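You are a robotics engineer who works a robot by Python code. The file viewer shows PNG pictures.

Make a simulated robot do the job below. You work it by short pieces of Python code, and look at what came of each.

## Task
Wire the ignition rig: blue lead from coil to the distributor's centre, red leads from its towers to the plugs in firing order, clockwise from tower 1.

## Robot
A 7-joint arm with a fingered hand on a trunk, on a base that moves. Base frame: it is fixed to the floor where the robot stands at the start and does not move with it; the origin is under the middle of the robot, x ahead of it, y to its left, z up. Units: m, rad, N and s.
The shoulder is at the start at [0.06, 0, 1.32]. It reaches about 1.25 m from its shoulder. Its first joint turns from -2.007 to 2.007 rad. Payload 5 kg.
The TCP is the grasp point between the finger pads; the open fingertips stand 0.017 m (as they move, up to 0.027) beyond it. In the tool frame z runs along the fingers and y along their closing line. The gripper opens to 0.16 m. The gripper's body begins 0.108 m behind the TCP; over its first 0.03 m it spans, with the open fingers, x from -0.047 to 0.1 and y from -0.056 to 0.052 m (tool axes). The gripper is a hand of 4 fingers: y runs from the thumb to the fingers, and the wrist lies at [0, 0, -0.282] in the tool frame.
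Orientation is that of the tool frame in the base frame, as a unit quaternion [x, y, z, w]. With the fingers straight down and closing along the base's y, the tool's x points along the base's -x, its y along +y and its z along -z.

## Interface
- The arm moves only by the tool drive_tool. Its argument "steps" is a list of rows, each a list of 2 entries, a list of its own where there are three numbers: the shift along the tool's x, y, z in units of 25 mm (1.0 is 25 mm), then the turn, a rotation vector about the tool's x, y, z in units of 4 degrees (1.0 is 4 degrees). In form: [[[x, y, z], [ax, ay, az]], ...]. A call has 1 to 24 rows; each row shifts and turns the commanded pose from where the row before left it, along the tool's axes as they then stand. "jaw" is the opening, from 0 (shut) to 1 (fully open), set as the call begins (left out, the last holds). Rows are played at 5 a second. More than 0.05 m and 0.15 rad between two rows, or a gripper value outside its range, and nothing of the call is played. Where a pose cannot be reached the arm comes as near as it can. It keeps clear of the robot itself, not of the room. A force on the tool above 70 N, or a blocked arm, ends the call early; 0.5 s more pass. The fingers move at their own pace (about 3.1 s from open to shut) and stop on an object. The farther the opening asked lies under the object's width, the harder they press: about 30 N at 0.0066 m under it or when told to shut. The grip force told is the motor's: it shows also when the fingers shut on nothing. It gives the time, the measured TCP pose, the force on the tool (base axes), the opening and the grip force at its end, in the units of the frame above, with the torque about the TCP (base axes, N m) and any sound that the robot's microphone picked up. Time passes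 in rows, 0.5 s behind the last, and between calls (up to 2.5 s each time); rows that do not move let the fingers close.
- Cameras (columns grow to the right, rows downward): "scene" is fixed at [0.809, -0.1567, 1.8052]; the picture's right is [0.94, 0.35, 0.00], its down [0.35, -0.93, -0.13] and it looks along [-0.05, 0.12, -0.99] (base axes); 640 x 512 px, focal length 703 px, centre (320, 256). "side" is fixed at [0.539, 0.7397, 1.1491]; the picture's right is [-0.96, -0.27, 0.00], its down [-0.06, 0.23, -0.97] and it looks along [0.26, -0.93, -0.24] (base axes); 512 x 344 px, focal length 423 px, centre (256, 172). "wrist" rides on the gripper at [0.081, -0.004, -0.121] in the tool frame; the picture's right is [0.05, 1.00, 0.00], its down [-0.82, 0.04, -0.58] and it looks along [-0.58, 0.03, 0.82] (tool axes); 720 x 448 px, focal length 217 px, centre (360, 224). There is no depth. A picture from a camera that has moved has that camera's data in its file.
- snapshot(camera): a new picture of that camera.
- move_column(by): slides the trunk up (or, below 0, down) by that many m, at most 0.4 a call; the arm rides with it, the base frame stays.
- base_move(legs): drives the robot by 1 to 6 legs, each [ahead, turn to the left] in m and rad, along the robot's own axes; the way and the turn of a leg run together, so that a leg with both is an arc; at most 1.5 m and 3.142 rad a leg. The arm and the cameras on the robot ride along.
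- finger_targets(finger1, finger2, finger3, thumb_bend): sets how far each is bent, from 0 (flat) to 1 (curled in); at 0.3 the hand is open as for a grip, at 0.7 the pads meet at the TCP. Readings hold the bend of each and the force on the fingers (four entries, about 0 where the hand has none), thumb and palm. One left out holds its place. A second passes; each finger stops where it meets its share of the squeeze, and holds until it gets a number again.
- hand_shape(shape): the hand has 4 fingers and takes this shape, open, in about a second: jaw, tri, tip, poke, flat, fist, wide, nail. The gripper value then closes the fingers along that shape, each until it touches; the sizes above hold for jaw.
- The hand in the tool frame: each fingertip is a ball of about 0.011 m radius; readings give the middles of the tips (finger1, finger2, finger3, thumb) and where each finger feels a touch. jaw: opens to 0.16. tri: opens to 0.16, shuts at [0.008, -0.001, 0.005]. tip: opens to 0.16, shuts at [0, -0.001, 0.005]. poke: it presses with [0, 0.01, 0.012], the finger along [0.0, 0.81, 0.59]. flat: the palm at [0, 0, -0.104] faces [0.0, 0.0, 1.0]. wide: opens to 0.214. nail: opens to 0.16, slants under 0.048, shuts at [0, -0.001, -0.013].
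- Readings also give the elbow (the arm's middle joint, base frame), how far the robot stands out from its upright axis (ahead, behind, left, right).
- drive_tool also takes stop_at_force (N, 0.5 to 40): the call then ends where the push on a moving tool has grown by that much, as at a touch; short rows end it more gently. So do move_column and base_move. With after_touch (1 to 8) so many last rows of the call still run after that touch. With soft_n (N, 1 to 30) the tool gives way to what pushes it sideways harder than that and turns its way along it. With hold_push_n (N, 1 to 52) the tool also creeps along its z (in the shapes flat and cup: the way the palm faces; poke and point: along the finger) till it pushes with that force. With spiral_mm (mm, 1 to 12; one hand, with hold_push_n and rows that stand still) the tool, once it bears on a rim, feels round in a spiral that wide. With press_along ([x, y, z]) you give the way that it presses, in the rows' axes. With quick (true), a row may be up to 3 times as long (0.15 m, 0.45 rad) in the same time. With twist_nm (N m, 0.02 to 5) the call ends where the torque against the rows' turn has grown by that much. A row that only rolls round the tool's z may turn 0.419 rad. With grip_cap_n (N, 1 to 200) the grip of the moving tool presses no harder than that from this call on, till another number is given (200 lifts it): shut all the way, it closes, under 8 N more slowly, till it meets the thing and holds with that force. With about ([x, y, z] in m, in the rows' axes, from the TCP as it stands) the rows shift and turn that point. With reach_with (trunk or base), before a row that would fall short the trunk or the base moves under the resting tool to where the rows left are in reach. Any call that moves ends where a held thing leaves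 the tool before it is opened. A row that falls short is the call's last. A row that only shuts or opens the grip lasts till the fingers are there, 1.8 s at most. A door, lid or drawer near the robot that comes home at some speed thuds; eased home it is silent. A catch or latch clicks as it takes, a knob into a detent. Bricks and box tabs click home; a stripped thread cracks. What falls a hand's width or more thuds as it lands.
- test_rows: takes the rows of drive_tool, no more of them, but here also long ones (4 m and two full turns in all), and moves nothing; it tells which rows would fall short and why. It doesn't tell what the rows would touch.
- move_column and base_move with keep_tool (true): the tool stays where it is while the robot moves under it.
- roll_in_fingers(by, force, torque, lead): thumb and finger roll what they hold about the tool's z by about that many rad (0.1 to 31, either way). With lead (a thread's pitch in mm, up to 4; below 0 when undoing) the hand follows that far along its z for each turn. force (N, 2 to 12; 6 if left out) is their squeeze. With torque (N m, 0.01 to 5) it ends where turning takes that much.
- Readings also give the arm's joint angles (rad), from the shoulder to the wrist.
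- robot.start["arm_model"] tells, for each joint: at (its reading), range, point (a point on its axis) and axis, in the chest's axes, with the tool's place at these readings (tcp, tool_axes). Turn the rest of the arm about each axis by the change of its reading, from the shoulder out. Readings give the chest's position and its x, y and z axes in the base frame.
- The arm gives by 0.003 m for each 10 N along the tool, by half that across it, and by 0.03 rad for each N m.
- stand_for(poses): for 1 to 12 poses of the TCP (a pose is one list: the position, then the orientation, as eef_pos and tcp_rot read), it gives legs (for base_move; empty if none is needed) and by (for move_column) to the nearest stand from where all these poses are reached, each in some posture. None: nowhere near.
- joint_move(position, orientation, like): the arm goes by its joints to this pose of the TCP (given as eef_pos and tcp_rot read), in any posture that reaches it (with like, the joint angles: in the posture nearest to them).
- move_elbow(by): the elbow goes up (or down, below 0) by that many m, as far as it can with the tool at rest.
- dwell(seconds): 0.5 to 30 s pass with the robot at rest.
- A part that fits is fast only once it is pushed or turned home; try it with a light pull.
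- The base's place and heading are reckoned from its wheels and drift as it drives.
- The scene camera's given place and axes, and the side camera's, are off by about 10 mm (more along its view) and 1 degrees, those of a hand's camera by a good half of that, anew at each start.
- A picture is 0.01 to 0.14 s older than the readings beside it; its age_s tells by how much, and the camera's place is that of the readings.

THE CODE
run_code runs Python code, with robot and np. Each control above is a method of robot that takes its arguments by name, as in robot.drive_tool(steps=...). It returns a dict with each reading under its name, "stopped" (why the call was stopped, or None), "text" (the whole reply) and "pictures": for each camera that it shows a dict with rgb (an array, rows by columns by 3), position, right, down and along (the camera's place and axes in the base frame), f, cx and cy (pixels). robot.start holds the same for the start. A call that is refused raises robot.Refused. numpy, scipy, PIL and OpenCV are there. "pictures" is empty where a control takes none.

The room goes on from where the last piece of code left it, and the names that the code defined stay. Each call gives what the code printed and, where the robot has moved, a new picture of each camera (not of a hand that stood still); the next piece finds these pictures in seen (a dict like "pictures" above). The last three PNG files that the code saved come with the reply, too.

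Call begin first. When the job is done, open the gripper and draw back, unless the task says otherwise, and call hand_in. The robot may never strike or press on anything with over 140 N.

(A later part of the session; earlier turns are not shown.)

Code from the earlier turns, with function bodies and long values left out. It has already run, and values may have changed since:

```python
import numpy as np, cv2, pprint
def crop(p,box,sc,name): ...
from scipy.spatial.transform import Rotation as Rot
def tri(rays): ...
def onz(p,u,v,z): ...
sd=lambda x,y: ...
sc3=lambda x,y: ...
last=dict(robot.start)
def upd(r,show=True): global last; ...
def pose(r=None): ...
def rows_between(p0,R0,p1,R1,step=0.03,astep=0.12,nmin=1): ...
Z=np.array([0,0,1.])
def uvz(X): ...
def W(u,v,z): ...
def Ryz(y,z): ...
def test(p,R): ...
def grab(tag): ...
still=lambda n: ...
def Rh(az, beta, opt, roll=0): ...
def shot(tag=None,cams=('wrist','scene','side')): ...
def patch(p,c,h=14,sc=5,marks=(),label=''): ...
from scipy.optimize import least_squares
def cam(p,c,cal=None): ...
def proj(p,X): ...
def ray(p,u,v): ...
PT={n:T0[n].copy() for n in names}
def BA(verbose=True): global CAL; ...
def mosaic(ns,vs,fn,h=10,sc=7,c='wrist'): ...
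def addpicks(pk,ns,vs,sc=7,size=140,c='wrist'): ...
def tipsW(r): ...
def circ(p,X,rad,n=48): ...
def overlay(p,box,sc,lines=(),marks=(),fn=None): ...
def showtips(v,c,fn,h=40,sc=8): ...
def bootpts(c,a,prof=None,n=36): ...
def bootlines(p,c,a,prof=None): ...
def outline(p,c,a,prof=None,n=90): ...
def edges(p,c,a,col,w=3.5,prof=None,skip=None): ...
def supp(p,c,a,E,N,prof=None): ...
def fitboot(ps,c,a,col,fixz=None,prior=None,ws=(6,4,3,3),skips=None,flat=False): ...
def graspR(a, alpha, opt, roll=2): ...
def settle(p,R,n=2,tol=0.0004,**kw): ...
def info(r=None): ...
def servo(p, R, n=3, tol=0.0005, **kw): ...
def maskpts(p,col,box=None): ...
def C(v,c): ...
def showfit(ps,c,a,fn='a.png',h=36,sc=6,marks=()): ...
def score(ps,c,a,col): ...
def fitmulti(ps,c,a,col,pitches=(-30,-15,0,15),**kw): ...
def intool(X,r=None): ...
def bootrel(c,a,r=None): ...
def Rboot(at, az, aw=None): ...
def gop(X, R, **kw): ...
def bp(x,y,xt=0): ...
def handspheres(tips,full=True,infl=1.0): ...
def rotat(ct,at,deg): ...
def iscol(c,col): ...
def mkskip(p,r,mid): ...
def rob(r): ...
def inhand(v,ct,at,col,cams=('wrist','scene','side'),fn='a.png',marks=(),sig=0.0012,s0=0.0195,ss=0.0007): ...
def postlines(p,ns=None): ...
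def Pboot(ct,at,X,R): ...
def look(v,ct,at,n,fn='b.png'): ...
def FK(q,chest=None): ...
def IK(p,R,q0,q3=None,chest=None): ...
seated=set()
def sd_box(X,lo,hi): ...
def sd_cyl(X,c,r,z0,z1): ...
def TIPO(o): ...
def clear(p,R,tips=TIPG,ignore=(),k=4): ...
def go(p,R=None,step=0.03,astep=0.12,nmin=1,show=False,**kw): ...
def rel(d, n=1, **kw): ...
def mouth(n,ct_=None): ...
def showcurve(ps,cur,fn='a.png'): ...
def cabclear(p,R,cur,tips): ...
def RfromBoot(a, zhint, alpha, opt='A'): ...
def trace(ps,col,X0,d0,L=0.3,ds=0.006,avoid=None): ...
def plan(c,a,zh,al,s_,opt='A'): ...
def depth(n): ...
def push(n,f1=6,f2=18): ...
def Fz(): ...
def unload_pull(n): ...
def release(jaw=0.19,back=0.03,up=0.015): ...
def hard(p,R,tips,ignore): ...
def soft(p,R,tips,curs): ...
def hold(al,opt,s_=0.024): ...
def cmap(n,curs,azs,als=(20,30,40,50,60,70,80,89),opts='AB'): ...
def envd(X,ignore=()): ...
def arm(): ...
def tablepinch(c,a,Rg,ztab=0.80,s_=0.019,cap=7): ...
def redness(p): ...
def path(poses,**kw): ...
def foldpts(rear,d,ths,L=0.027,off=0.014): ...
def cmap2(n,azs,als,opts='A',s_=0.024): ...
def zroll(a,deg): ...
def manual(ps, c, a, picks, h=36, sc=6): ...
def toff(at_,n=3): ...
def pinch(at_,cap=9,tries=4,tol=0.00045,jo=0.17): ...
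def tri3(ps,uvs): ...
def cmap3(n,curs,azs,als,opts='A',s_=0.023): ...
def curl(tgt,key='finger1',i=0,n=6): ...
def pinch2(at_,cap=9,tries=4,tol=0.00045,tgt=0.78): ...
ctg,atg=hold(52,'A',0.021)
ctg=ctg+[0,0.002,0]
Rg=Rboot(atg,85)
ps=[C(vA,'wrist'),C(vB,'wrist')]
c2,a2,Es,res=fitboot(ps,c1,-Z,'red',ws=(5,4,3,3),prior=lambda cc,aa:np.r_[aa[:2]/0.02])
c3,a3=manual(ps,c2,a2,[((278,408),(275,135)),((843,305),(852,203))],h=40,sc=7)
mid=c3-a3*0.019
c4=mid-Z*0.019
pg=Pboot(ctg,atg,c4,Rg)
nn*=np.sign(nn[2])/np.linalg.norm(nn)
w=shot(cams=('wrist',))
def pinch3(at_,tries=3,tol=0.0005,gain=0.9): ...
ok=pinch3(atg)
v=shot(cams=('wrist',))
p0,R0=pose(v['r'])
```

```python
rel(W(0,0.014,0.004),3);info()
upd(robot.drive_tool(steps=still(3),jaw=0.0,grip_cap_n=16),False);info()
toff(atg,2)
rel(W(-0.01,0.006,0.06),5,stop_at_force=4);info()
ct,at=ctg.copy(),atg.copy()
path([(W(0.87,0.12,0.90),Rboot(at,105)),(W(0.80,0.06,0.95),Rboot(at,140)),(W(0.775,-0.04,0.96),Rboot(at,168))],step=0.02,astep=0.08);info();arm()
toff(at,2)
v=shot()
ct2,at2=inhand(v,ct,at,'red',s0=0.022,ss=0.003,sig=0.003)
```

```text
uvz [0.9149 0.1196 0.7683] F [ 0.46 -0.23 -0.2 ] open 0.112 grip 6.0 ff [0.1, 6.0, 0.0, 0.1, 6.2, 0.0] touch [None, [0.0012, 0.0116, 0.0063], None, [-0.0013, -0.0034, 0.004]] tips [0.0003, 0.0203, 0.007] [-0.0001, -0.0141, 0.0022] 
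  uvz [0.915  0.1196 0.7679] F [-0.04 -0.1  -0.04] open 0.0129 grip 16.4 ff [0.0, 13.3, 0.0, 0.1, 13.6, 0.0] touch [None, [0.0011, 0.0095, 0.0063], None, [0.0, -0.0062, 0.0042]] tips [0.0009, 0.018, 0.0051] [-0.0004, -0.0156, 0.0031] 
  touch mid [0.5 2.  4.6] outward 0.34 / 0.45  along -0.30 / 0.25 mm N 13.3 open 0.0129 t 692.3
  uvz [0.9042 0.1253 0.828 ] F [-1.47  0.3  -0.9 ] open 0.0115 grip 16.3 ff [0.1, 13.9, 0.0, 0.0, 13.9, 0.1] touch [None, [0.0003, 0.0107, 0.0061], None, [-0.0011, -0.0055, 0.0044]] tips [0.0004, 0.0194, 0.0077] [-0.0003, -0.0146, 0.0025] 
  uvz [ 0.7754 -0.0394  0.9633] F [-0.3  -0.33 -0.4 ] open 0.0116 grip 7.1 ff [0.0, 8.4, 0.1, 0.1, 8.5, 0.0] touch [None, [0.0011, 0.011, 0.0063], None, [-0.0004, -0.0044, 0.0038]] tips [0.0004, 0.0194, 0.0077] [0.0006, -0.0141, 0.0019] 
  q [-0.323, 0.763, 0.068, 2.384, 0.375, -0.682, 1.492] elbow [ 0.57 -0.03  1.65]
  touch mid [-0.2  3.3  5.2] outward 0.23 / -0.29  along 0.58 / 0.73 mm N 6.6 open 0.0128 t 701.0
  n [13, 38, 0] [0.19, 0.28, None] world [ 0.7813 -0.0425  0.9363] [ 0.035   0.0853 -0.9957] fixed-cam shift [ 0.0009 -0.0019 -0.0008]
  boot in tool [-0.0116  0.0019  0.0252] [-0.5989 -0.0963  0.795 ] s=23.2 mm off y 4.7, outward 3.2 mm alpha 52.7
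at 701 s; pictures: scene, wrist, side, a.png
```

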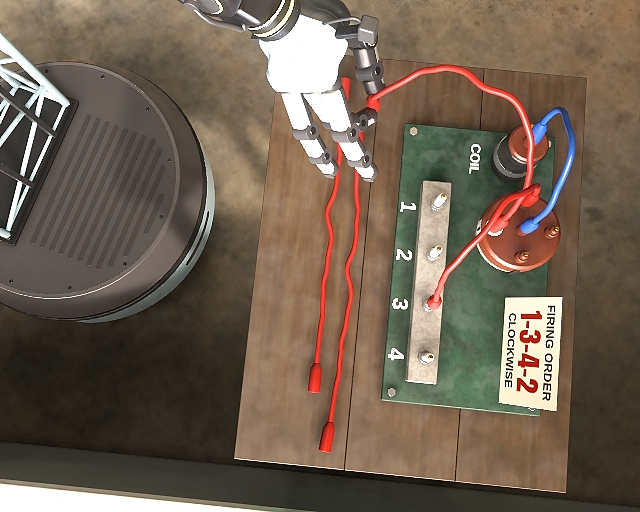

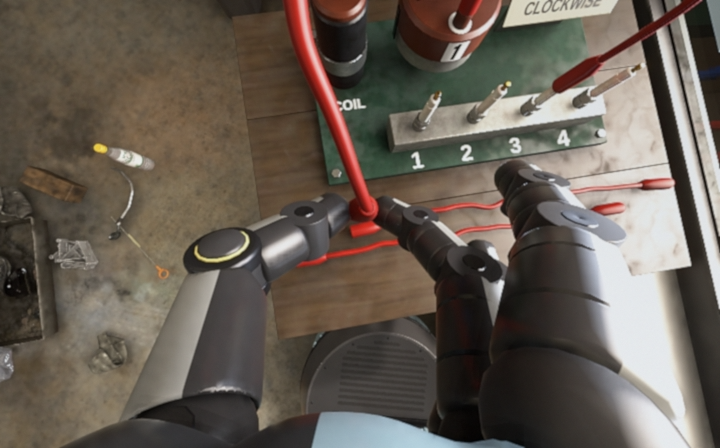

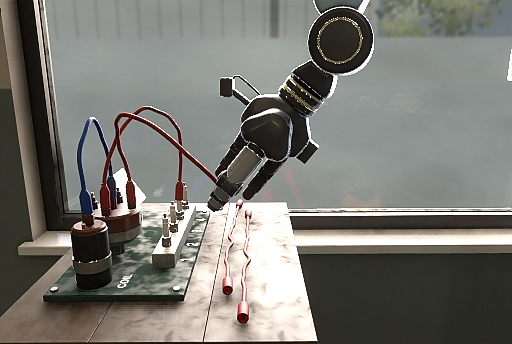

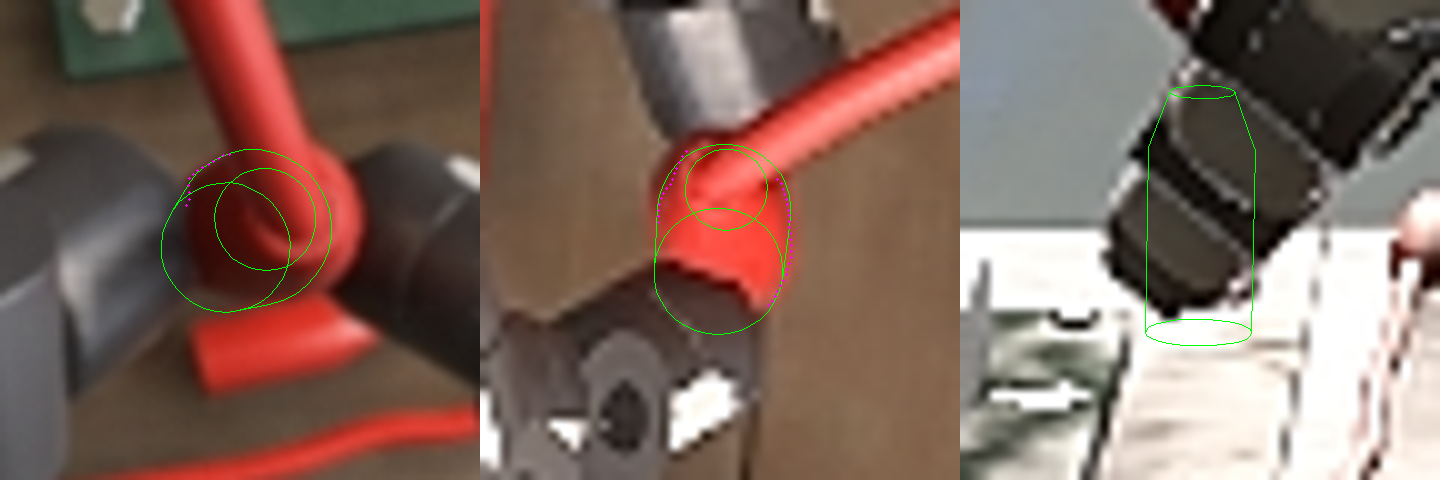

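```python
R1=Rboot(at,132)
path([(W(0.80,-0.09,0.95),Rboot(at,148)),(W(0.835,-0.125,0.94),R1)],step=0.015,astep=0.08);info();arm()
v=shot()
c_,a_=hold(52,'A',0.012);c_=c_+[0,0.004,0]
p0,R0=pose(v['r'])
ps=[C(v,'wrist'),C(v,'scene'),C(v,'side')]
cw,aw=p0+R0@c_,R0@a_
showfit(ps,cw,aw,h=24,sc=10)
```

```text
uvz [ 0.8347 -0.1252  0.9388] F [ 0.34  0.11 -0.4 ] open 0.0126 grip 7.4 ff [0.0, 6.3, 0.0, 0.0, 6.2, 0.1] touch [None, [0.0007, 0.0114, 0.0065], None, [-0.0012, -0.0051, 0.0046]] tips [0.0004, 0.0194, 0.0077] [0.0006, -0.0141, 0.0019] 
  q [-0.468, 0.862, -0.112, 2.108, 1.129, -0.496, 1.384] elbow [0.59 0.02 1.61]
at 704 s; pictures: scene, wrist, side, a.png
```

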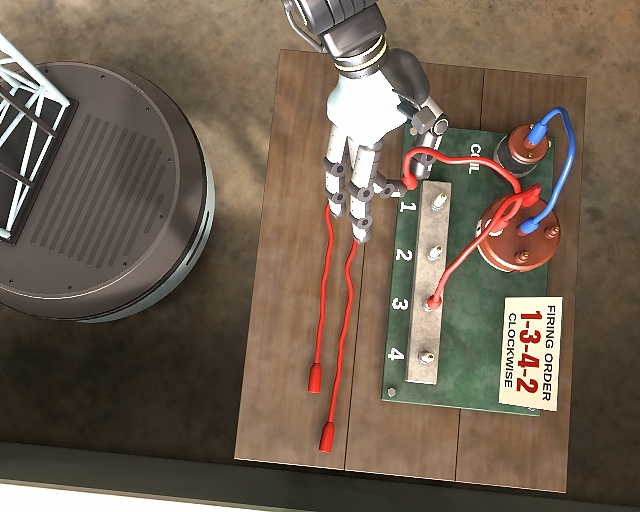

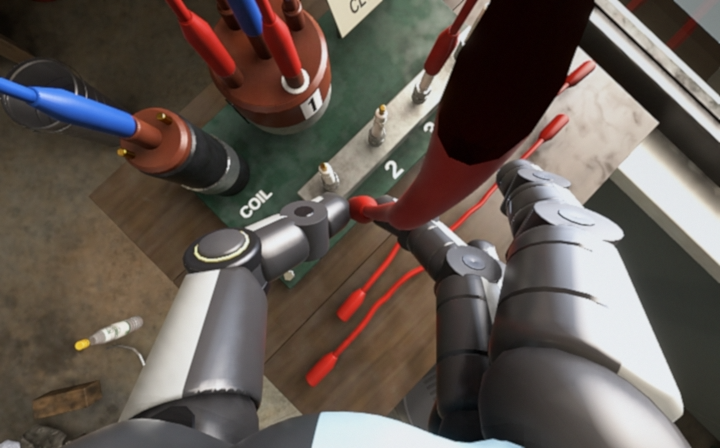

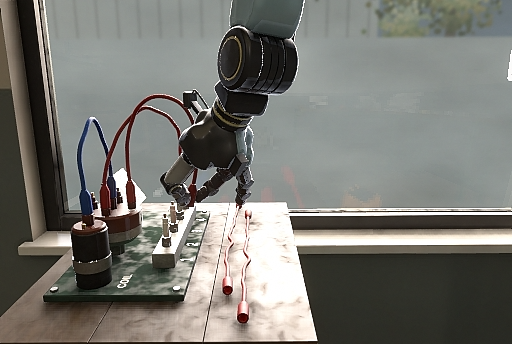

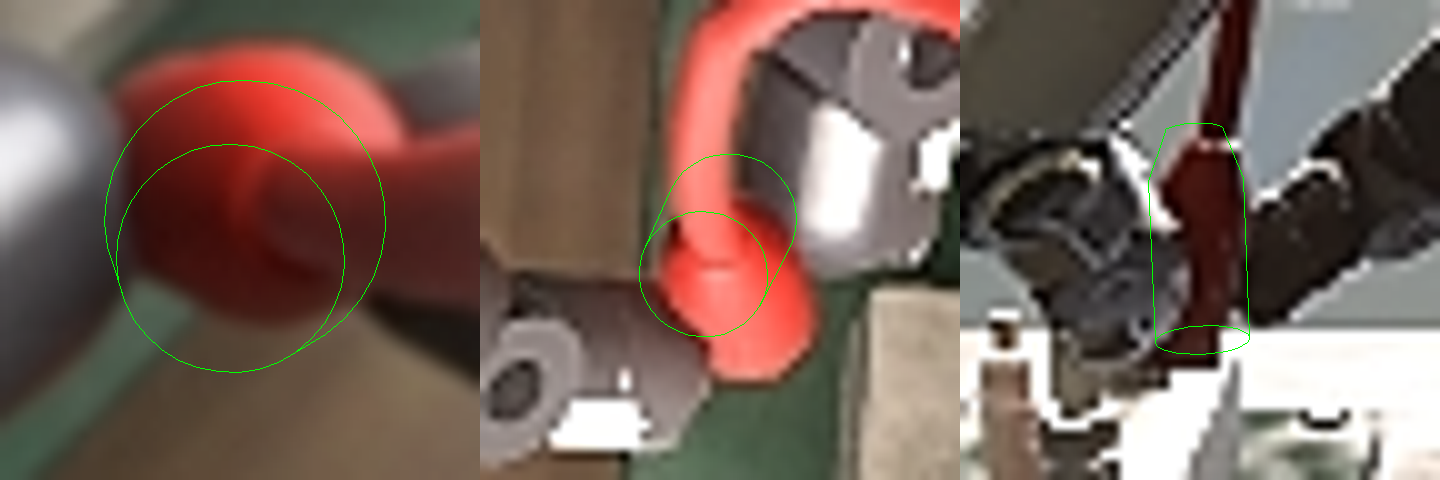

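```python
def manualh(v,cw,aw,picks,h,sc,cams=('wrist','scene','side'),sig=0.0015,shs=0.004):
    # like manual, but with the boot's axis tied to the pinch and a free shift of the hand against the fixed cameras
    ps0=[C(v,k) for k in cams];p0,R0=pose(v['r']);T=[]
    f2,th=np.array(v['r']['fingertips'][1]),np.array(v['r']['fingertips'][3])
    pin=p0+R0@np.array([0,(f2[1]+th[1])/2+0.003,0.0046])
    for i,(p,pk,k) in enumerate(zip(ps0,picks,cams)):
        if pk is None:continue
        x=np.round(proj(p,cw-aw*0.018));T.append((p,k,[None if q is None else x-h+(np.array(q)-[i*2*h*sc,0])/sc for q in pk]))
    def f(x):
        cc=x[:3];aa=x[3:6]/np.linalg.norm(x[3:6]);d=pin-cc;r=[[np.linalg.norm(x[3:6])-1],(d-aa*(d@aa))/sig,x[6:]/shs]
        for p,k,(m,r_) in T:
            s_=0 if k=='wrist' else x[6:];w=1/1.2 if k=='wrist' else 1/0.5
            if m is not None:r.append((proj(p,cc+s_)-m)*w)
            if r_ is not None:r.append((proj(p,cc+s_-aa*0.038)-r_)*w)
        return np.concatenate(r)
    o=least_squares(f,np.r_[cw,aw,0,0,0],x_scale=[.001]*3+[.05]*3+[.001]*3);cc=o.x[:3];aa=o.x[3:6]/np.linalg.norm(o.x[3:6])
    print('  manualh',uvz(cc),uvz(aa),'shift',uvz(o.x[6:]),'res',o.fun[1:].round(1));return bootrel(cc,aa,v['r'])
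ct2,at2=manualh(v,cw,aw,[((240,160),(295,205)),((760,322),(716,266)),((1187,355),(1220,146))],24,10)
look(v,ct2,at2,'p1')
```

```text
manualh [ 0.8399 -0.1332  0.9147] [ 0.217   0.0142 -0.9761] shift [ 0.0006 -0.0023  0.0041] res [-2.2  1.  -0.4  0.3 -0.5  1.  -2.7  1.6  2.2 -0.2 -3.   1.8 -0.3 -1.7 -2.8 -0.7 -1.7  0.5]
  boot in tool [-0.0073  0.0017  0.0244] [-0.4926 -0.164   0.8547] s=20.2 mm off y 5.5, outward 3.6 mm alpha 58.7
  mouth - bead (uvz, mm) [-46.2   6.9  16.3] axis [ 0.217   0.0142 -0.9761]
at 704 s; pictures: b.png
```

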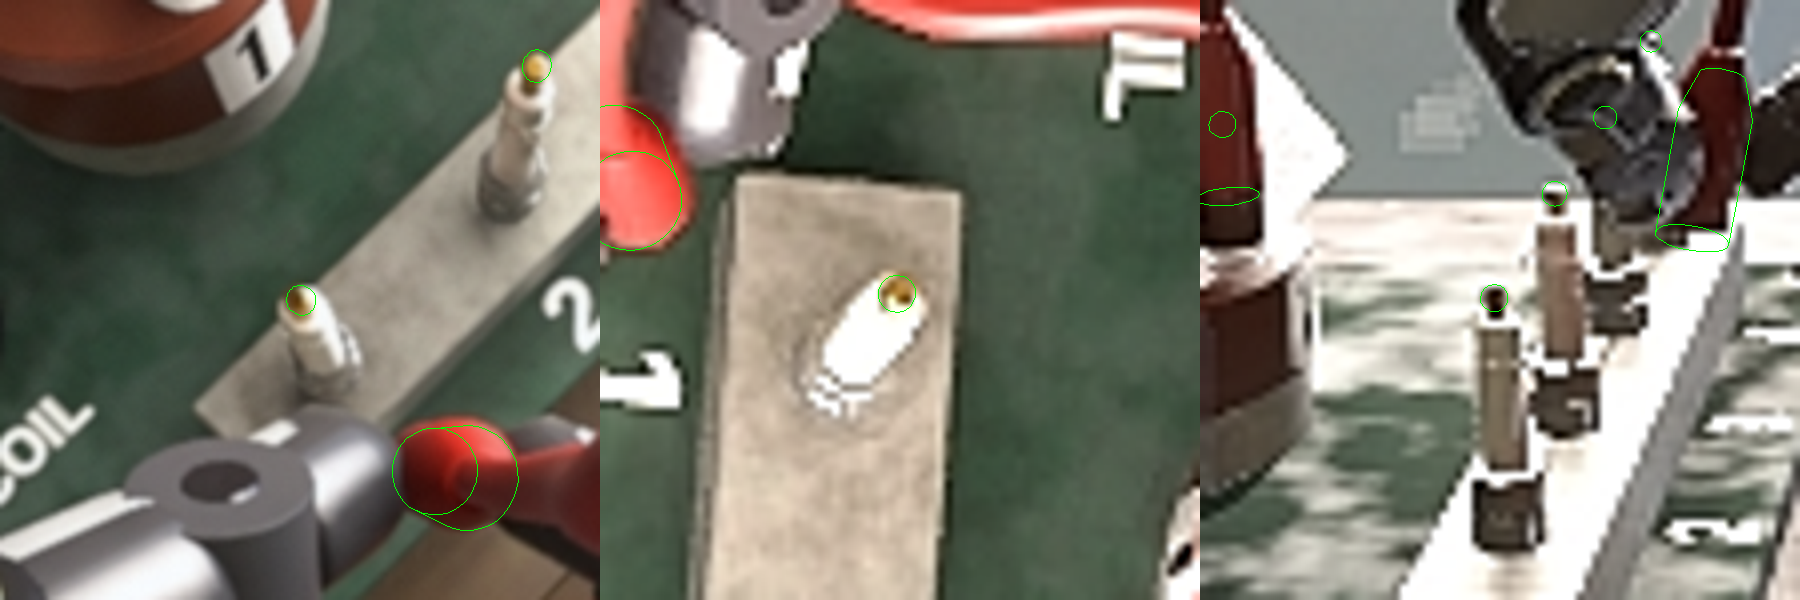

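```python
ct,at=ct2+pose()[1].T@W(0.0005,-0.0005,0.002),at2.copy()
upd(robot.drive_tool(steps=still(2),jaw=0.0,grip_cap_n=20),False);info()
R1=Rboot(at,135);TP=last['fingertips']
P=[(Pboot(ct,at,PT['p1']+W(-0.02,0.003,0.024),R1),R1),(Pboot(ct,at,PT['p1']+Z*0.016,R1),R1)]
for p_,R_ in P:print(clear(p_,R_,TP))
path(P,step=0.01,astep=0.07);info()
v=shot()
p0,R0=pose(v['r'])
ps=[C(v,'wrist'),C(v,'scene'),C(v,'side')]
cw,aw=p0+R0@ct,R0@at
showfit(ps,cw,aw,h=24,sc=10)
look(v,ct,at,'p1')
```

```text
uvz [ 0.8347 -0.1253  0.9385] F [-0.58 -0.05 -0.6 ] open 0.0127 grip 8.9 ff [0.0, 7.7, 0.0, 0.0, 7.6, 0.1] touch [None, [0.0017, 0.0111, 0.0057], None, [-0.0011, -0.0054, 0.0042]] tips [0.0004, 0.0194, 0.0077] [0.0006, -0.0141, 0.0019] 
p1 34 p3_cable 62 p2 64 p3 71
p1 24 p3_cable 47 p2 52 p3 56
  uvz [ 0.8839 -0.1327  0.9359] F [-0.25  0.59  0.3 ] open 0.0109 grip 9.1 ff [0.1, 7.8, 0.1, 0.1, 7.8, 0.1] touch [None, [0.0001, 0.009, 0.0059], None, [-0.0004, -0.0066, 0.0045]] tips [0.0001, 0.0172, 0.0074] [-0.0007, -0.0175, 0.0039] 
  mouth - bead (uvz, mm) [ 1.2 -0.8 15.2] axis [-0.0004 -0.0062 -1.    ]
at 708 s; pictures: scene, wrist, side, a.png, b.png
```

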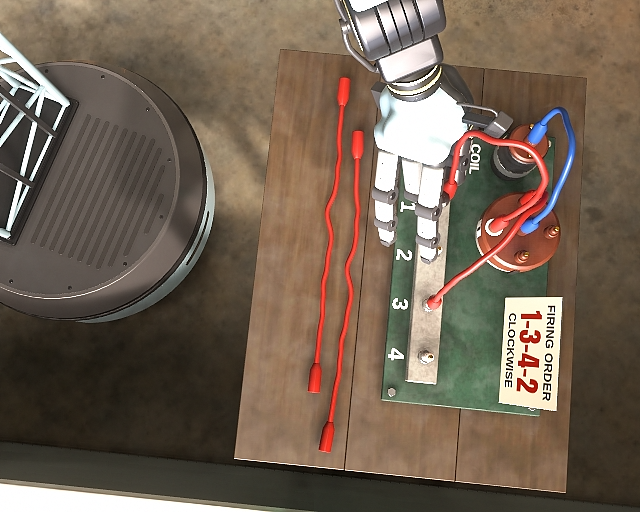

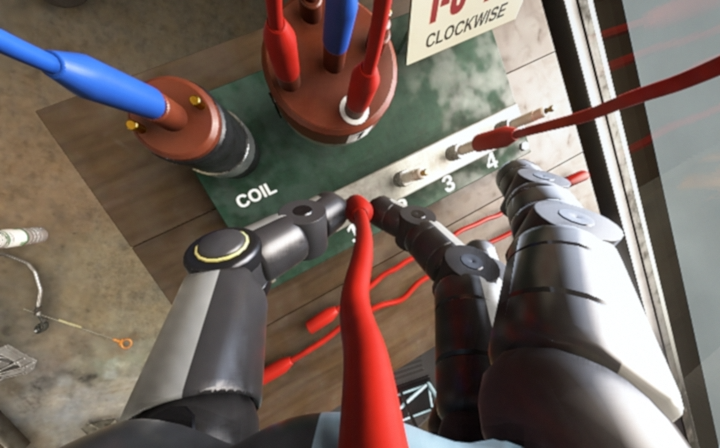

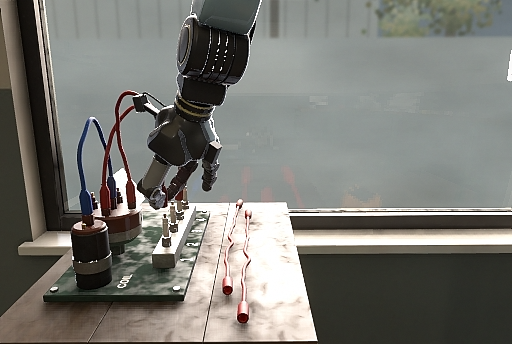

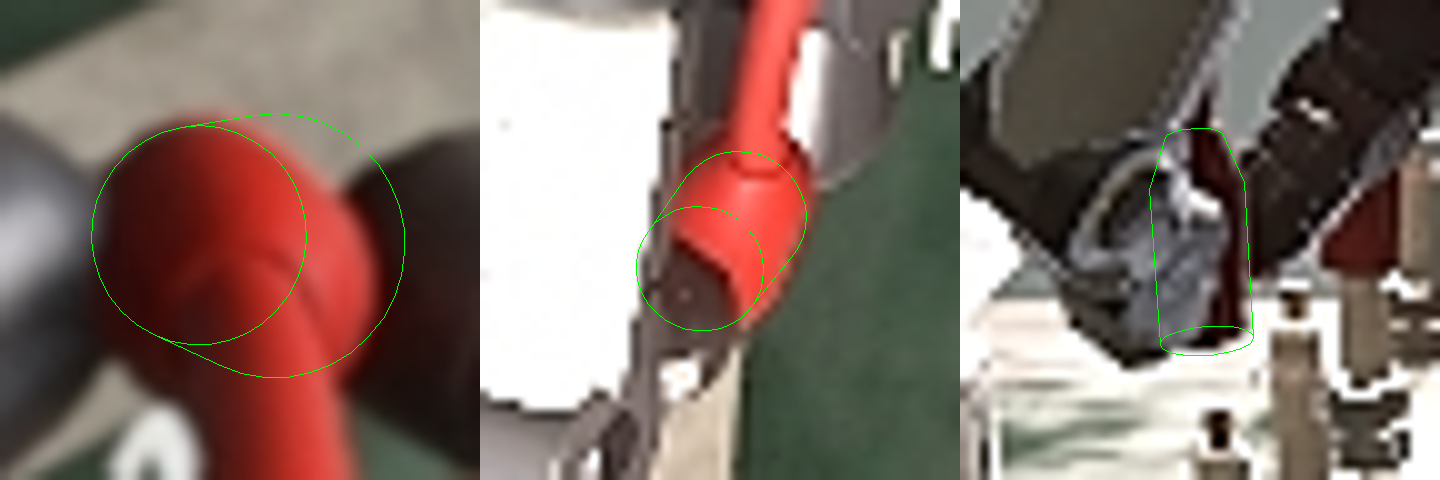

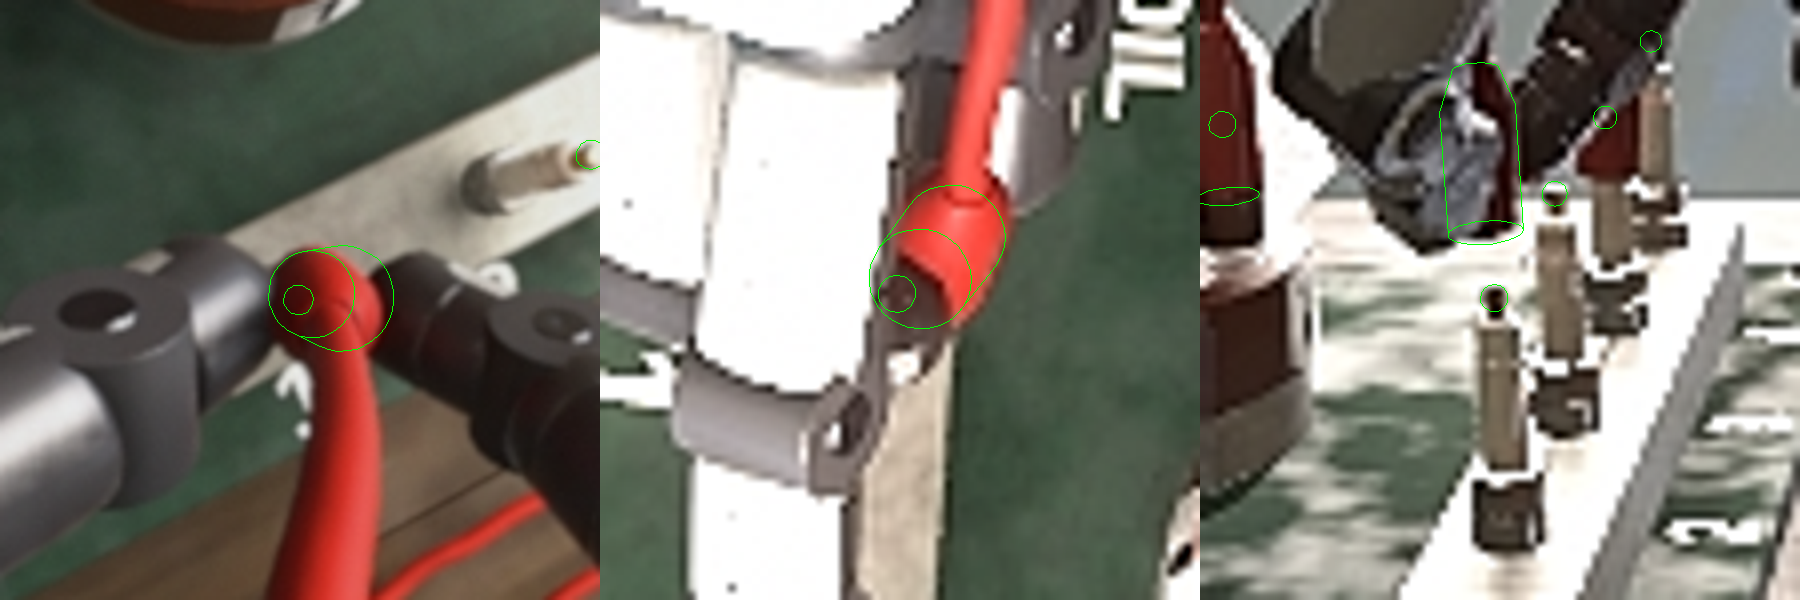

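```python
ct2,at2=manualh(v,cw,aw,[((212,217),(245,325)),((712,280),(760,160)),((1207,334),None)],24,10,sig=0.003,shs=0.002)
p0,R0=pose(v['r'])
showfit(ps,p0+R0@ct2,R0@at2,h=24,sc=10)
mouth('p1',ct2);print(uvz(R0@at2))
```

```text
manualh [ 0.8873 -0.1421  0.9147] [ 0.0398 -0.1763 -0.9835] shift [ 0.0014 -0.0005 -0.0001] res [-0.9  0.4 -0.1  0.7 -0.  -0.1  0.4  1.  -0.4 -0.8 -0.2  0.1 -0.9 -0.1 -1.2 -0.2]
  boot in tool [-0.0046  0.0028  0.0228] [-0.3931 -0.0343  0.9188] s=18.5 mm off y 4.0, outward 3.0 mm alpha 66.8
  mouth - bead [ 1.3 -2.  16.2]
[ 0.0398 -0.1763 -0.9835]
at 708 s; pictures: a.png
```

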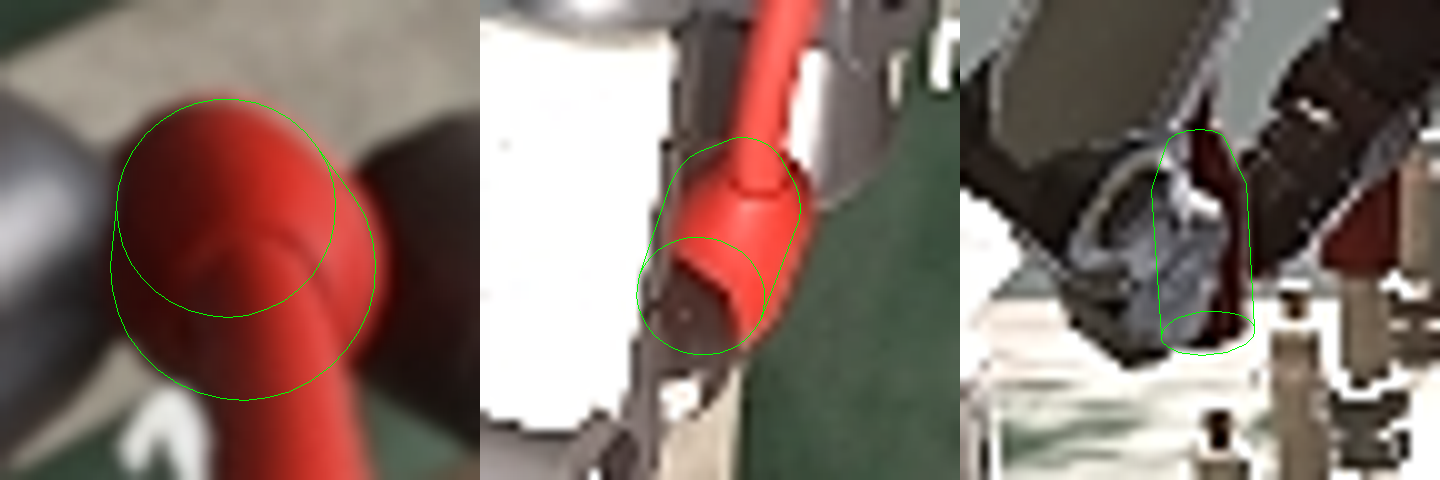

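```python
ct,at=ct2.copy(),at2.copy()
p0,R0=pose()
ax=np.cross(R0@at,-Z);R1=Rot.from_rotvec(ax/np.linalg.norm(ax)*np.arcsin(np.linalg.norm(ax))).as_matrix()@R0
pt=Pboot(ct,at,PT['p1']+W(-0.0007,0,0.009),R1);print(clear(pt,R1,TP))
go(pt,R1,step=0.004,astep=0.05);servo(pt,R1,n=1,tol=0.0008);info()
v=shot()
p0,R0=pose(v['r'])
ps=[C(v,'wrist'),C(v,'scene'),C(v,'side')]
cw,aw=p0+R0@ct,R0@at
showfit(ps,cw,aw,h=24,sc=10)
look(v,ct,at,'p1')
```

```text
p1 16 p2 36 p3 39 p3_cable 40
  uvz [ 0.8821 -0.1347  0.929 ] F [-0.16 -0.58  0.5 ] open 0.0115 grip 8.8 ff [0.0, 8.4, 0.0, 0.0, 8.4, 0.0] touch [None, [0.0001, 0.0087, 0.0057], None, [-0.001, -0.0069, 0.0038]] tips [0.0001, 0.0172, 0.0074] [-0.0007, -0.0175, 0.0039] 
  mouth - bead (uvz, mm) [-1.4  0.5  7.9] axis [ 0.0044  0.0024 -1.    ]
at 710 s; pictures: scene, wrist, side, a.png, b.png
```

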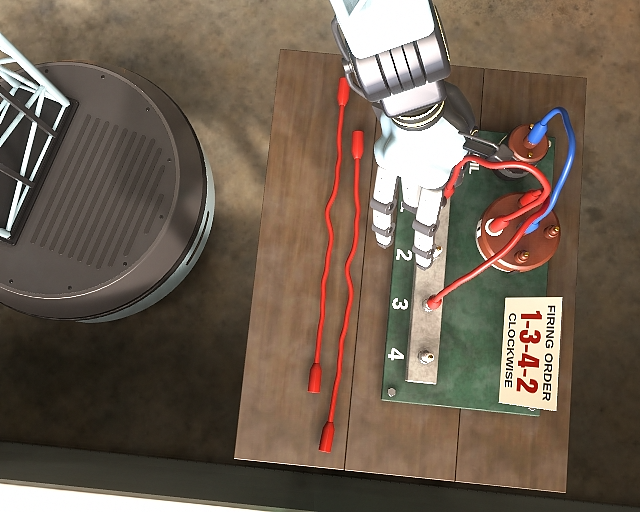

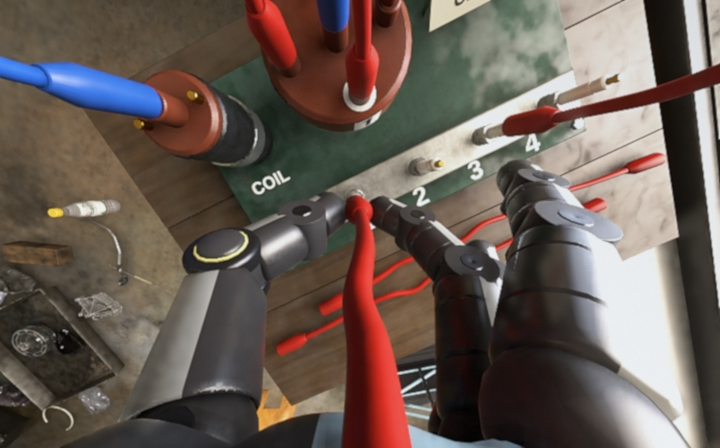

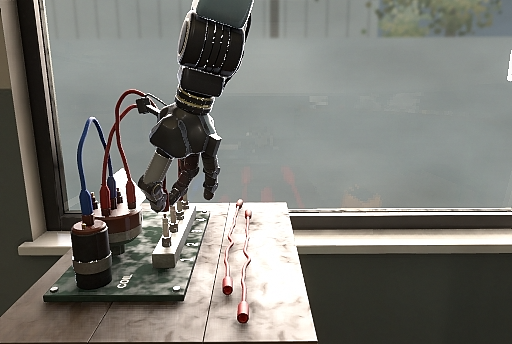

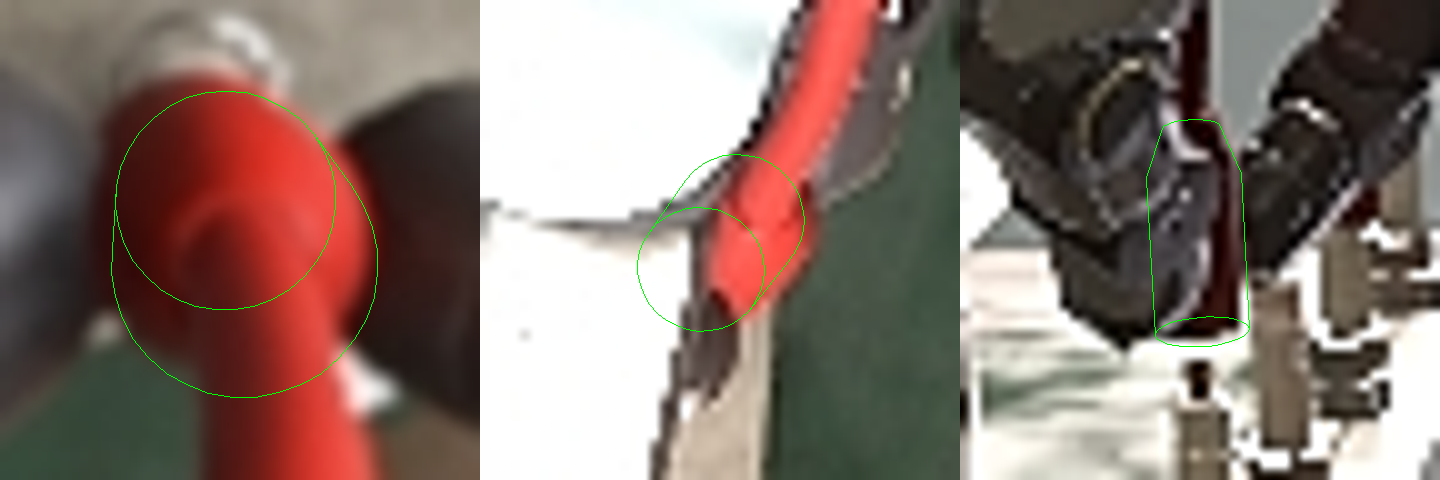

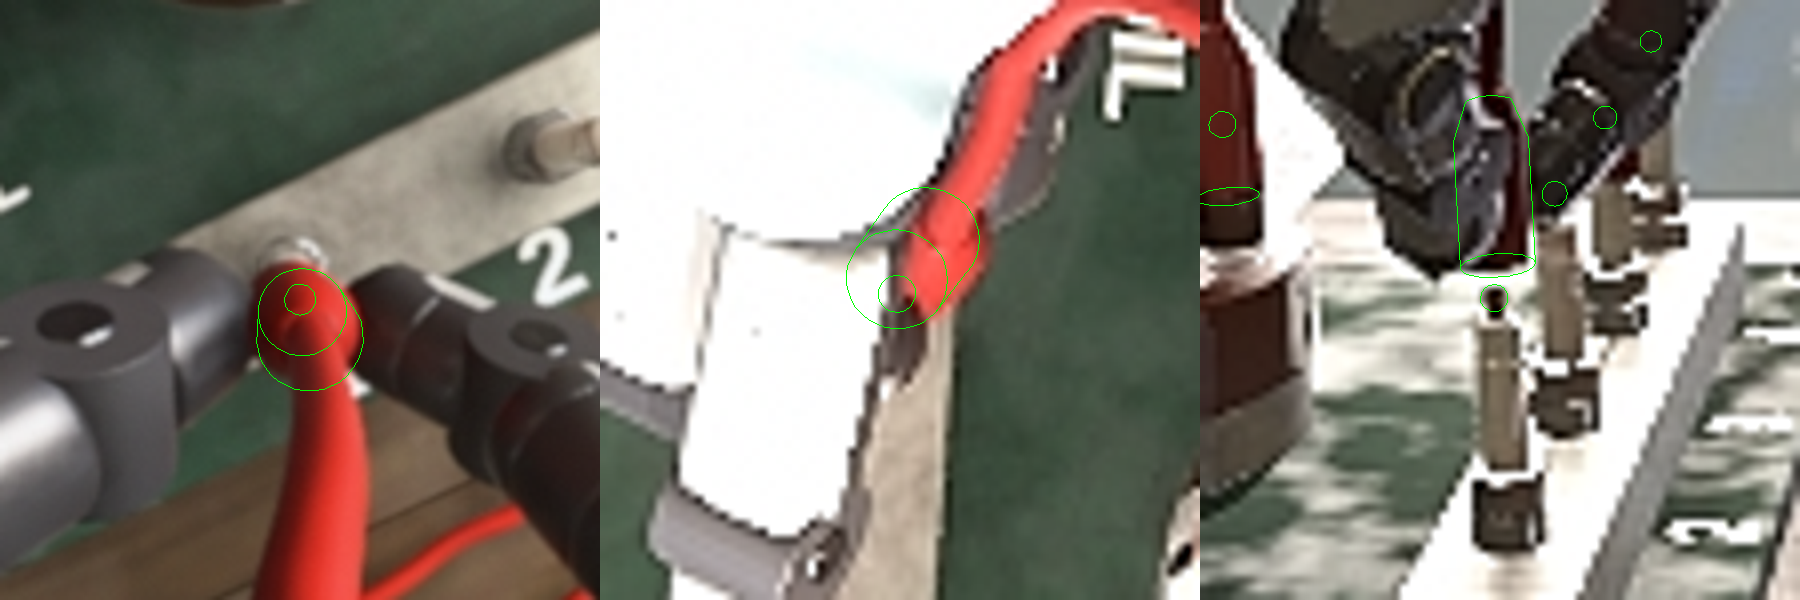

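```python
ct=ct+pose()[1].T@W(0.0012,-0.0005,0.001)
ok=push('p1')
v=shot();look(v,ct,at,'p1')
```

```text
uvz [ 0.8814 -0.1336  0.9106] F [-1.19 -1.33  0.4 ] open 0.0121 grip 19.3 ff [0.0, 20.0, 0.1, 0.0, 18.9, 0.1] touch [None, [0.0001, 0.0105, 0.0059], None, [0.0005, -0.0059, 0.0033]] tips [-0.0009, 0.0173, 0.0059] [-0.0008, -0.0159, 0.0029] stopped in row 15: the force on the tool changed by as much as was asked; the commanded pose now lies on the row's line, as far along as the tool got
  mouth - bead [-1.   0.6 -9.5]
  >> heard snap
  uvz [ 0.8819 -0.134   0.903 ] F [-0.04 -0.92 11.6 ] open 0.0124 grip 19.6 ff [0.0, 20.1, 0.0, 0.0, 19.7, 0.0] touch [None, [-0.0007, 0.0104, 0.0062], None, [0.0, -0.0062, 0.0035]] tips [-0.0009, 0.0173, 0.0059] [-0.0008, -0.0159, 0.0029] 
   heard snap
  mouth - bead [ -0.4   0.1 -17.1]
  mouth - bead (uvz, mm) [ -0.4   0.1 -17.1] axis [ 0.0071 -0.0026 -1.    ]
at 718 s; pictures: scene, wrist, side, b.png
```

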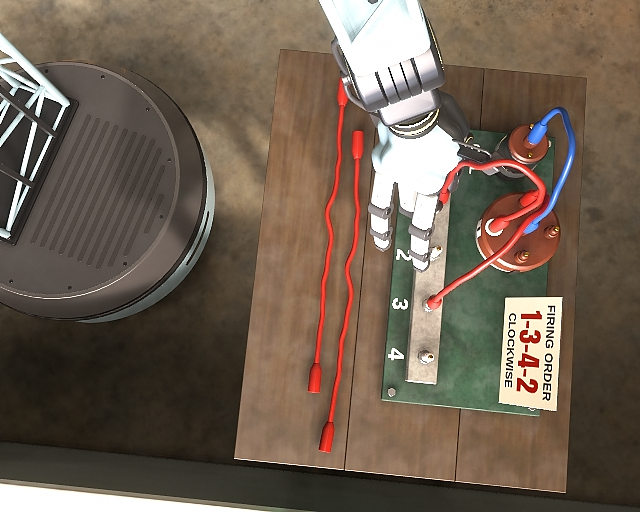

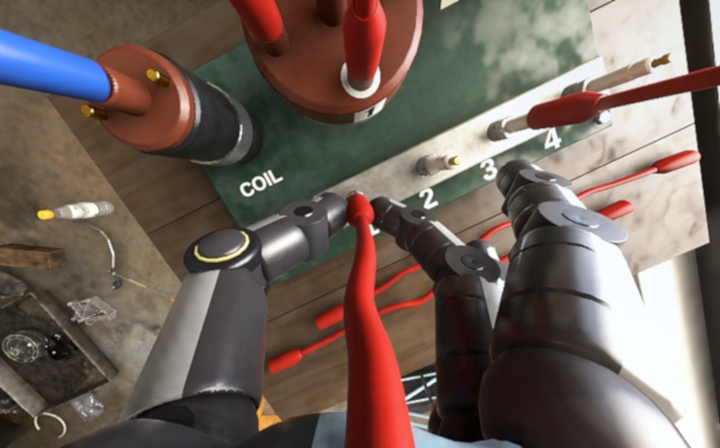

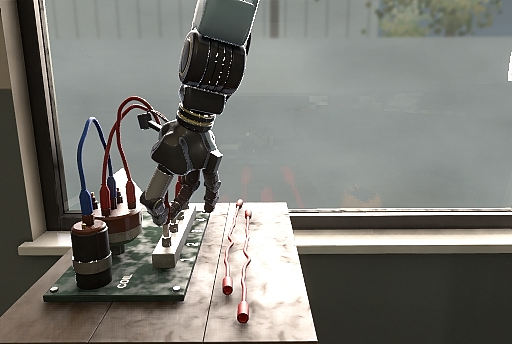

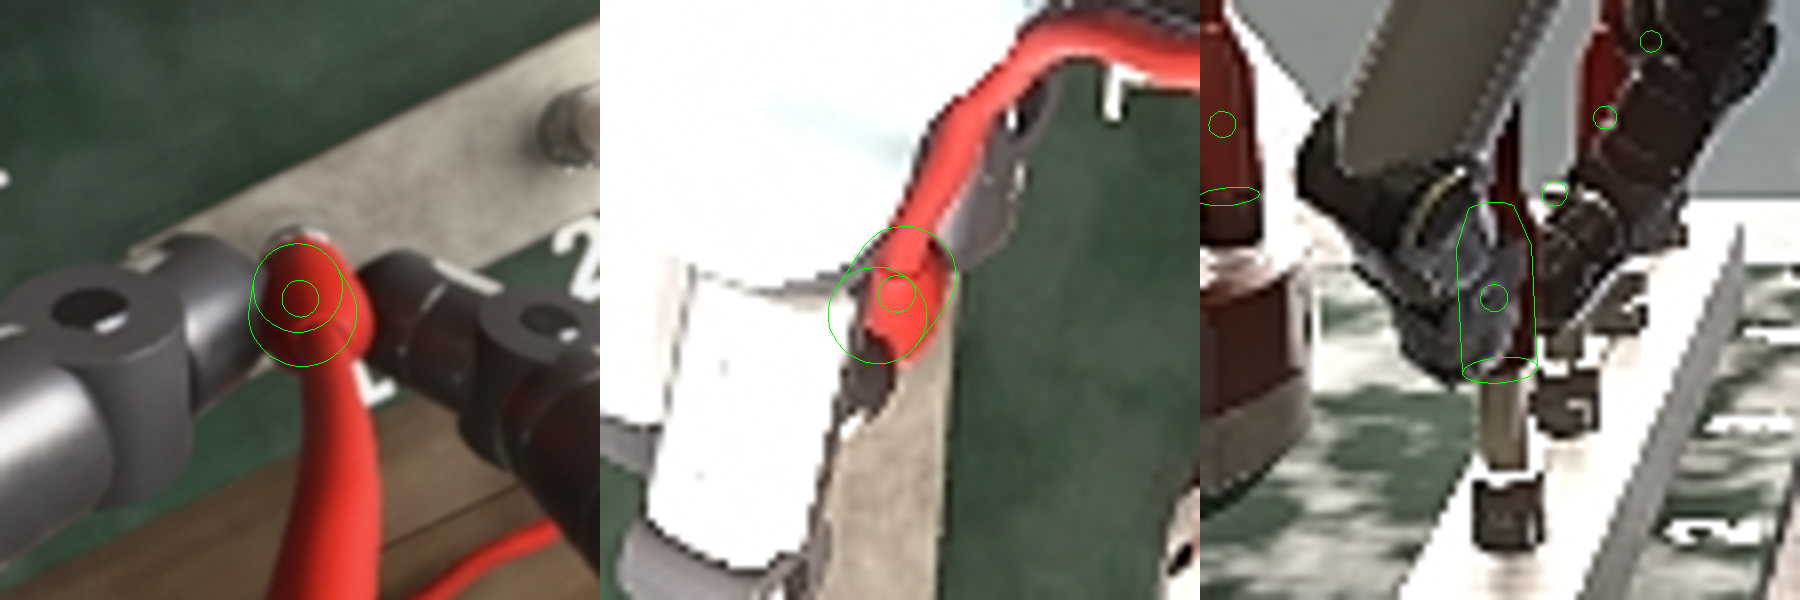

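```python
ok=unload_pull('p1');seated.add('p1')
upd(robot.drive_tool(steps=still(5),jaw=0.19),False);info()
p0,R0=pose();TP=last['fingertips']
P=[(p0+W(-0.025,0.025,0.008),R0),(p0+W(-0.075,0.06,0.03),R0)]
for p_,R_ in P:print(clear(p_,R_,TP))
path(P,step=0.008,stop_at_force=4);info()
if not last['stopped']:
    path([(W(0.76,-0.10,1.02),Rboot(hold(65,'A')[1],165)),(W(0.72,-0.22,1.06),Rboot(hold(70,'A')[1],200))],step=0.025);info();arm()
v=shot()
```

```text
uvz [ 0.8831 -0.1357  0.9042] F [ 1.99 -0.6   1.53] open 0.0119 grip 20.1 ff [0.1, 17.8, 0.0, 0.0, 18.0, 0.0] touch [None, [0.0001, 0.0096, 0.0061], None, [-0.0005, -0.0076, 0.0043]] tips [-0.0009, 0.0173, 0.0059] [-0.0008, -0.0159, 0.0029] 
  uvz [ 0.883  -0.1358  0.9045] F [ 2.67 -1.24 -1.14] open 0.0118 grip 19.9 ff [0.0, 17.3, 0.0, 0.0, 17.7, 0.0] touch [None, [-0.0001, 0.0088, 0.0061], None, [0.0, -0.0066, 0.004]] tips [-0.0009, 0.0173, 0.0059] [-0.0008, -0.0159, 0.0029] 
  uvz [ 0.8817 -0.1357  0.9052] F [-0.03 -0.44 -4.06] open 0.0118 grip 19.7 ff [0.0, 17.3, 0.1, 0.0, 16.6, 0.1] touch [None, [0.0011, 0.0098, 0.0058], None, [0.0003, -0.0069, 0.0043]] tips [-0.0009, 0.0173, 0.0059] [-0.0008, -0.0159, 0.0029] 
  mouth - bead [ -0.6  -1.5 -14.9]
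  holds a pull: True
  uvz [ 0.8807 -0.1349  0.9048] F [-0.01 -0.07  0.45] open 0.0295 grip 0.1 ff [0.0, 0.1, 0.1, 0.1, 0.0, 0.1] touch None tips [0.0002, 0.0253, 0.0062] [0.0002, -0.0282, 0.0036] 
p1 22 p1_cable 28 block 54 p2 69
p1 82 p1_cable 86 block 98 board 107
  uvz [ 0.8065 -0.0754  0.9335] F [-0.09  0.44 -0.1 ] open 0.0295 grip 0.0 ff [0.0, 0.0, 0.1, 0.1, 0.0, 0.0] touch None tips [0.0002, 0.0253, 0.0062] [0.0002, -0.0282, 0.0036] 
  uvz [ 0.7186 -0.2205  1.0609] F [0.45 0.5  0.4 ] open 0.0295 grip 0.0 ff [0.0, 0.1, 0.1, 0.1, 0.0, 0.1] touch None tips [0.0002, 0.0253, 0.0062] [0.0002, -0.0282, 0.0036] 
  q [0.564, 0.522, 0.459, 2.288, 0.185, 0.127, 0.586] elbow [ 0.4  -0.25  1.73]
at 731 s; pictures: scene, wrist, side
```

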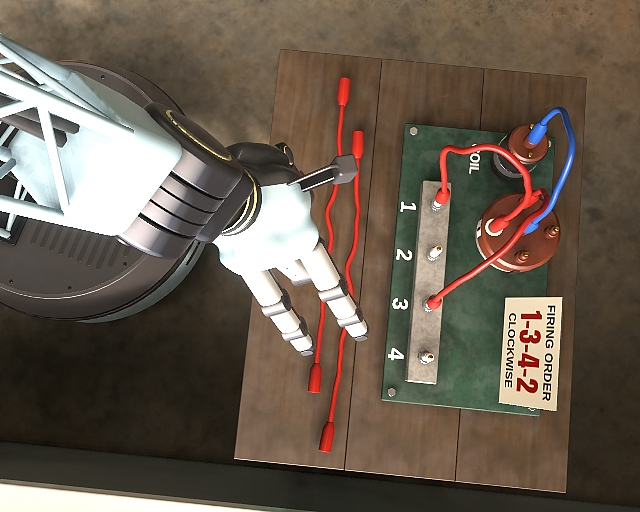

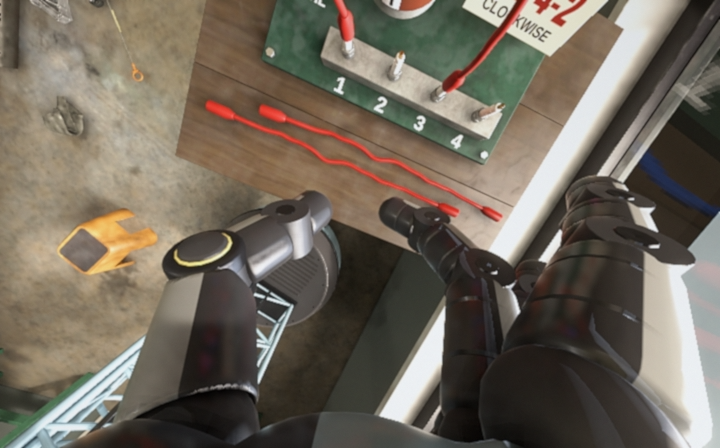

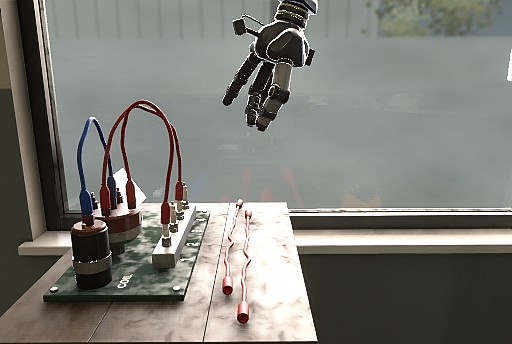

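```python
ps=[C(v,'scene'),C(v,'side')]
CA=trace(ps,'red',PT['p3']+Z*0.026,Z,L=0.37)
print(np.array([uvz(x) for x in CA[::5]]).round(3),uvz(CA[-1]))
CD=trace(ps,'red',PT['p1']+Z*0.026,Z,L=0.37)
print(np.array([uvz(x) for x in CD[::5]]).round(3),uvz(CD[-1]))
CB=trace(ps,'blue',PT['coil']+Z*0.025,Z,L=0.26)
print(uvz(CB[-1]))
showcurve(ps,[CA,CB,CD],fn='b.png')
TIPB=[[0.0295,0.001,-0.001],[0,0.0161,0.0047],[-0.03,0.095,0.0047],[0,-0.0175,0.0035]]
def cmap4(n,curs,azs,als,tips,s_=0.021,opt='A'):
    print(n,'alpha',als)
    for az in azs:
        row=''
        for al in als:
            ctt,att=hold(al,opt,s_);R1=Rboot(att,az);p1=Pboot(ctt,att,PT[n]-Z*0.015,R1)
            h=hard(p1,R1,tips,[n]);s2,thr=soft(p1,R1,tips,curs)
            row+=' %3.0f %-4s%4.0f%s|'%(h[0]*1e3,h[1][:4],s2*1e3,'T' if thr else ' ')
        print('%4d'%az,row)
cmap4('p2',[CA,CB,CD],range(150,215,8),(30,40,50),TIPB)
cmap3('tS',[CA,CB,CD],range(240,320,10),(25,35,45,55,65),'A')
```

```text
[[ 0.887 -0.279  0.925]
 [ 0.882 -0.283  0.954]
 [ 0.882 -0.278  0.984]
 [ 0.884 -0.271  1.013]
 [ 0.895 -0.262  1.039]
 [ 0.906 -0.252  1.065]
 [ 0.921 -0.235  1.085]
 [ 0.935 -0.211  1.094]
 [ 0.95  -0.187  1.084]
 [ 0.964 -0.171  1.064]
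 [ 0.978 -0.162  1.039]
 [ 0.985 -0.155  1.011]
 [ 0.991 -0.151  0.982]] [ 0.9915 -0.1498  0.9759]
[[ 0.886 -0.14   0.924]
 [ 0.876 -0.131  0.951]
 [ 0.871 -0.125  0.979]
 [ 0.865 -0.126  1.009]
 [ 0.864 -0.127  1.039]
 [ 0.872 -0.129  1.067]
 [ 0.89  -0.133  1.091]
 [ 0.917 -0.134  1.1  ]
 [ 0.939 -0.147  1.085]
 [ 0.952 -0.163  1.063]
 [ 0.962 -0.177  1.038]
 [ 0.968 -0.189  1.012]
 [ 0.966 -0.196  0.983]] [ 0.9659 -0.197   0.9766]
[ 0.9891 -0.1767  0.9726]
p2 alpha (30, 40, 50)
 150   -6 p1   -11 |  -1 p1   -11 |   4 p1    -5 |
 158   -2 p1    -2 |   1 p1    -6 |   5 p1    -5 |
 166    5 p1     8 |   6 p1     3 |   7 p1     1 |
 174   12 p1    17 |  11 p1    13 |  11 p1     9 |
 182   11 p3    17 |  12 p3    11 |  11 p3     7 |
 190    8 p3    10 |   7 p3     6 |   8 p3     6 |
 198    2 p3     4 |   3 p3     4 |   5 p3     2 |
 206   -3 p3    -1 |   0 p3    -3 |   4 p3    -3 |
 214   -6 p3    -9 |  -0 p3    -9 |   3 p3    -5 |
tS A    alpha (25, 35, 45, 55, 65)
 240  -14 card   3 |  -8 card  -1 |  -2 card  -3 |   1 card  -9 |   3 t1    -9 |
 250   -8 card  23 |  -0 card  15 |   6 card  11 |  10 t1     3 |   8 t1    -3 |
 260   -2 card  25 |   7 card  23 |  14 card  19 |  14 t1    15 |  14 t1     5 |
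 270    5 card  28 |  15 card  25 |  18 t1    23 |  18 t1    19 |  18 t1    13 |
 280   13 card  30 |  19 tC    28 |  19 tC    26 |  19 tC    23 |  19 tC    10 |
 290    7 card  31 |  16 tE    31 |  15 tE    29 |  15 tE    25 |  15 tE     7 |
 300   11 tE    33 |  11 tE    33 |  11 tE    31 |  11 tE    25 |  10 tE     4 |
 310    6 tE    33 |   6 tE    33 |   7 tE    32 |   7 tE    26 |   7 tE     1 |
at 731 s; pictures: b.png
```

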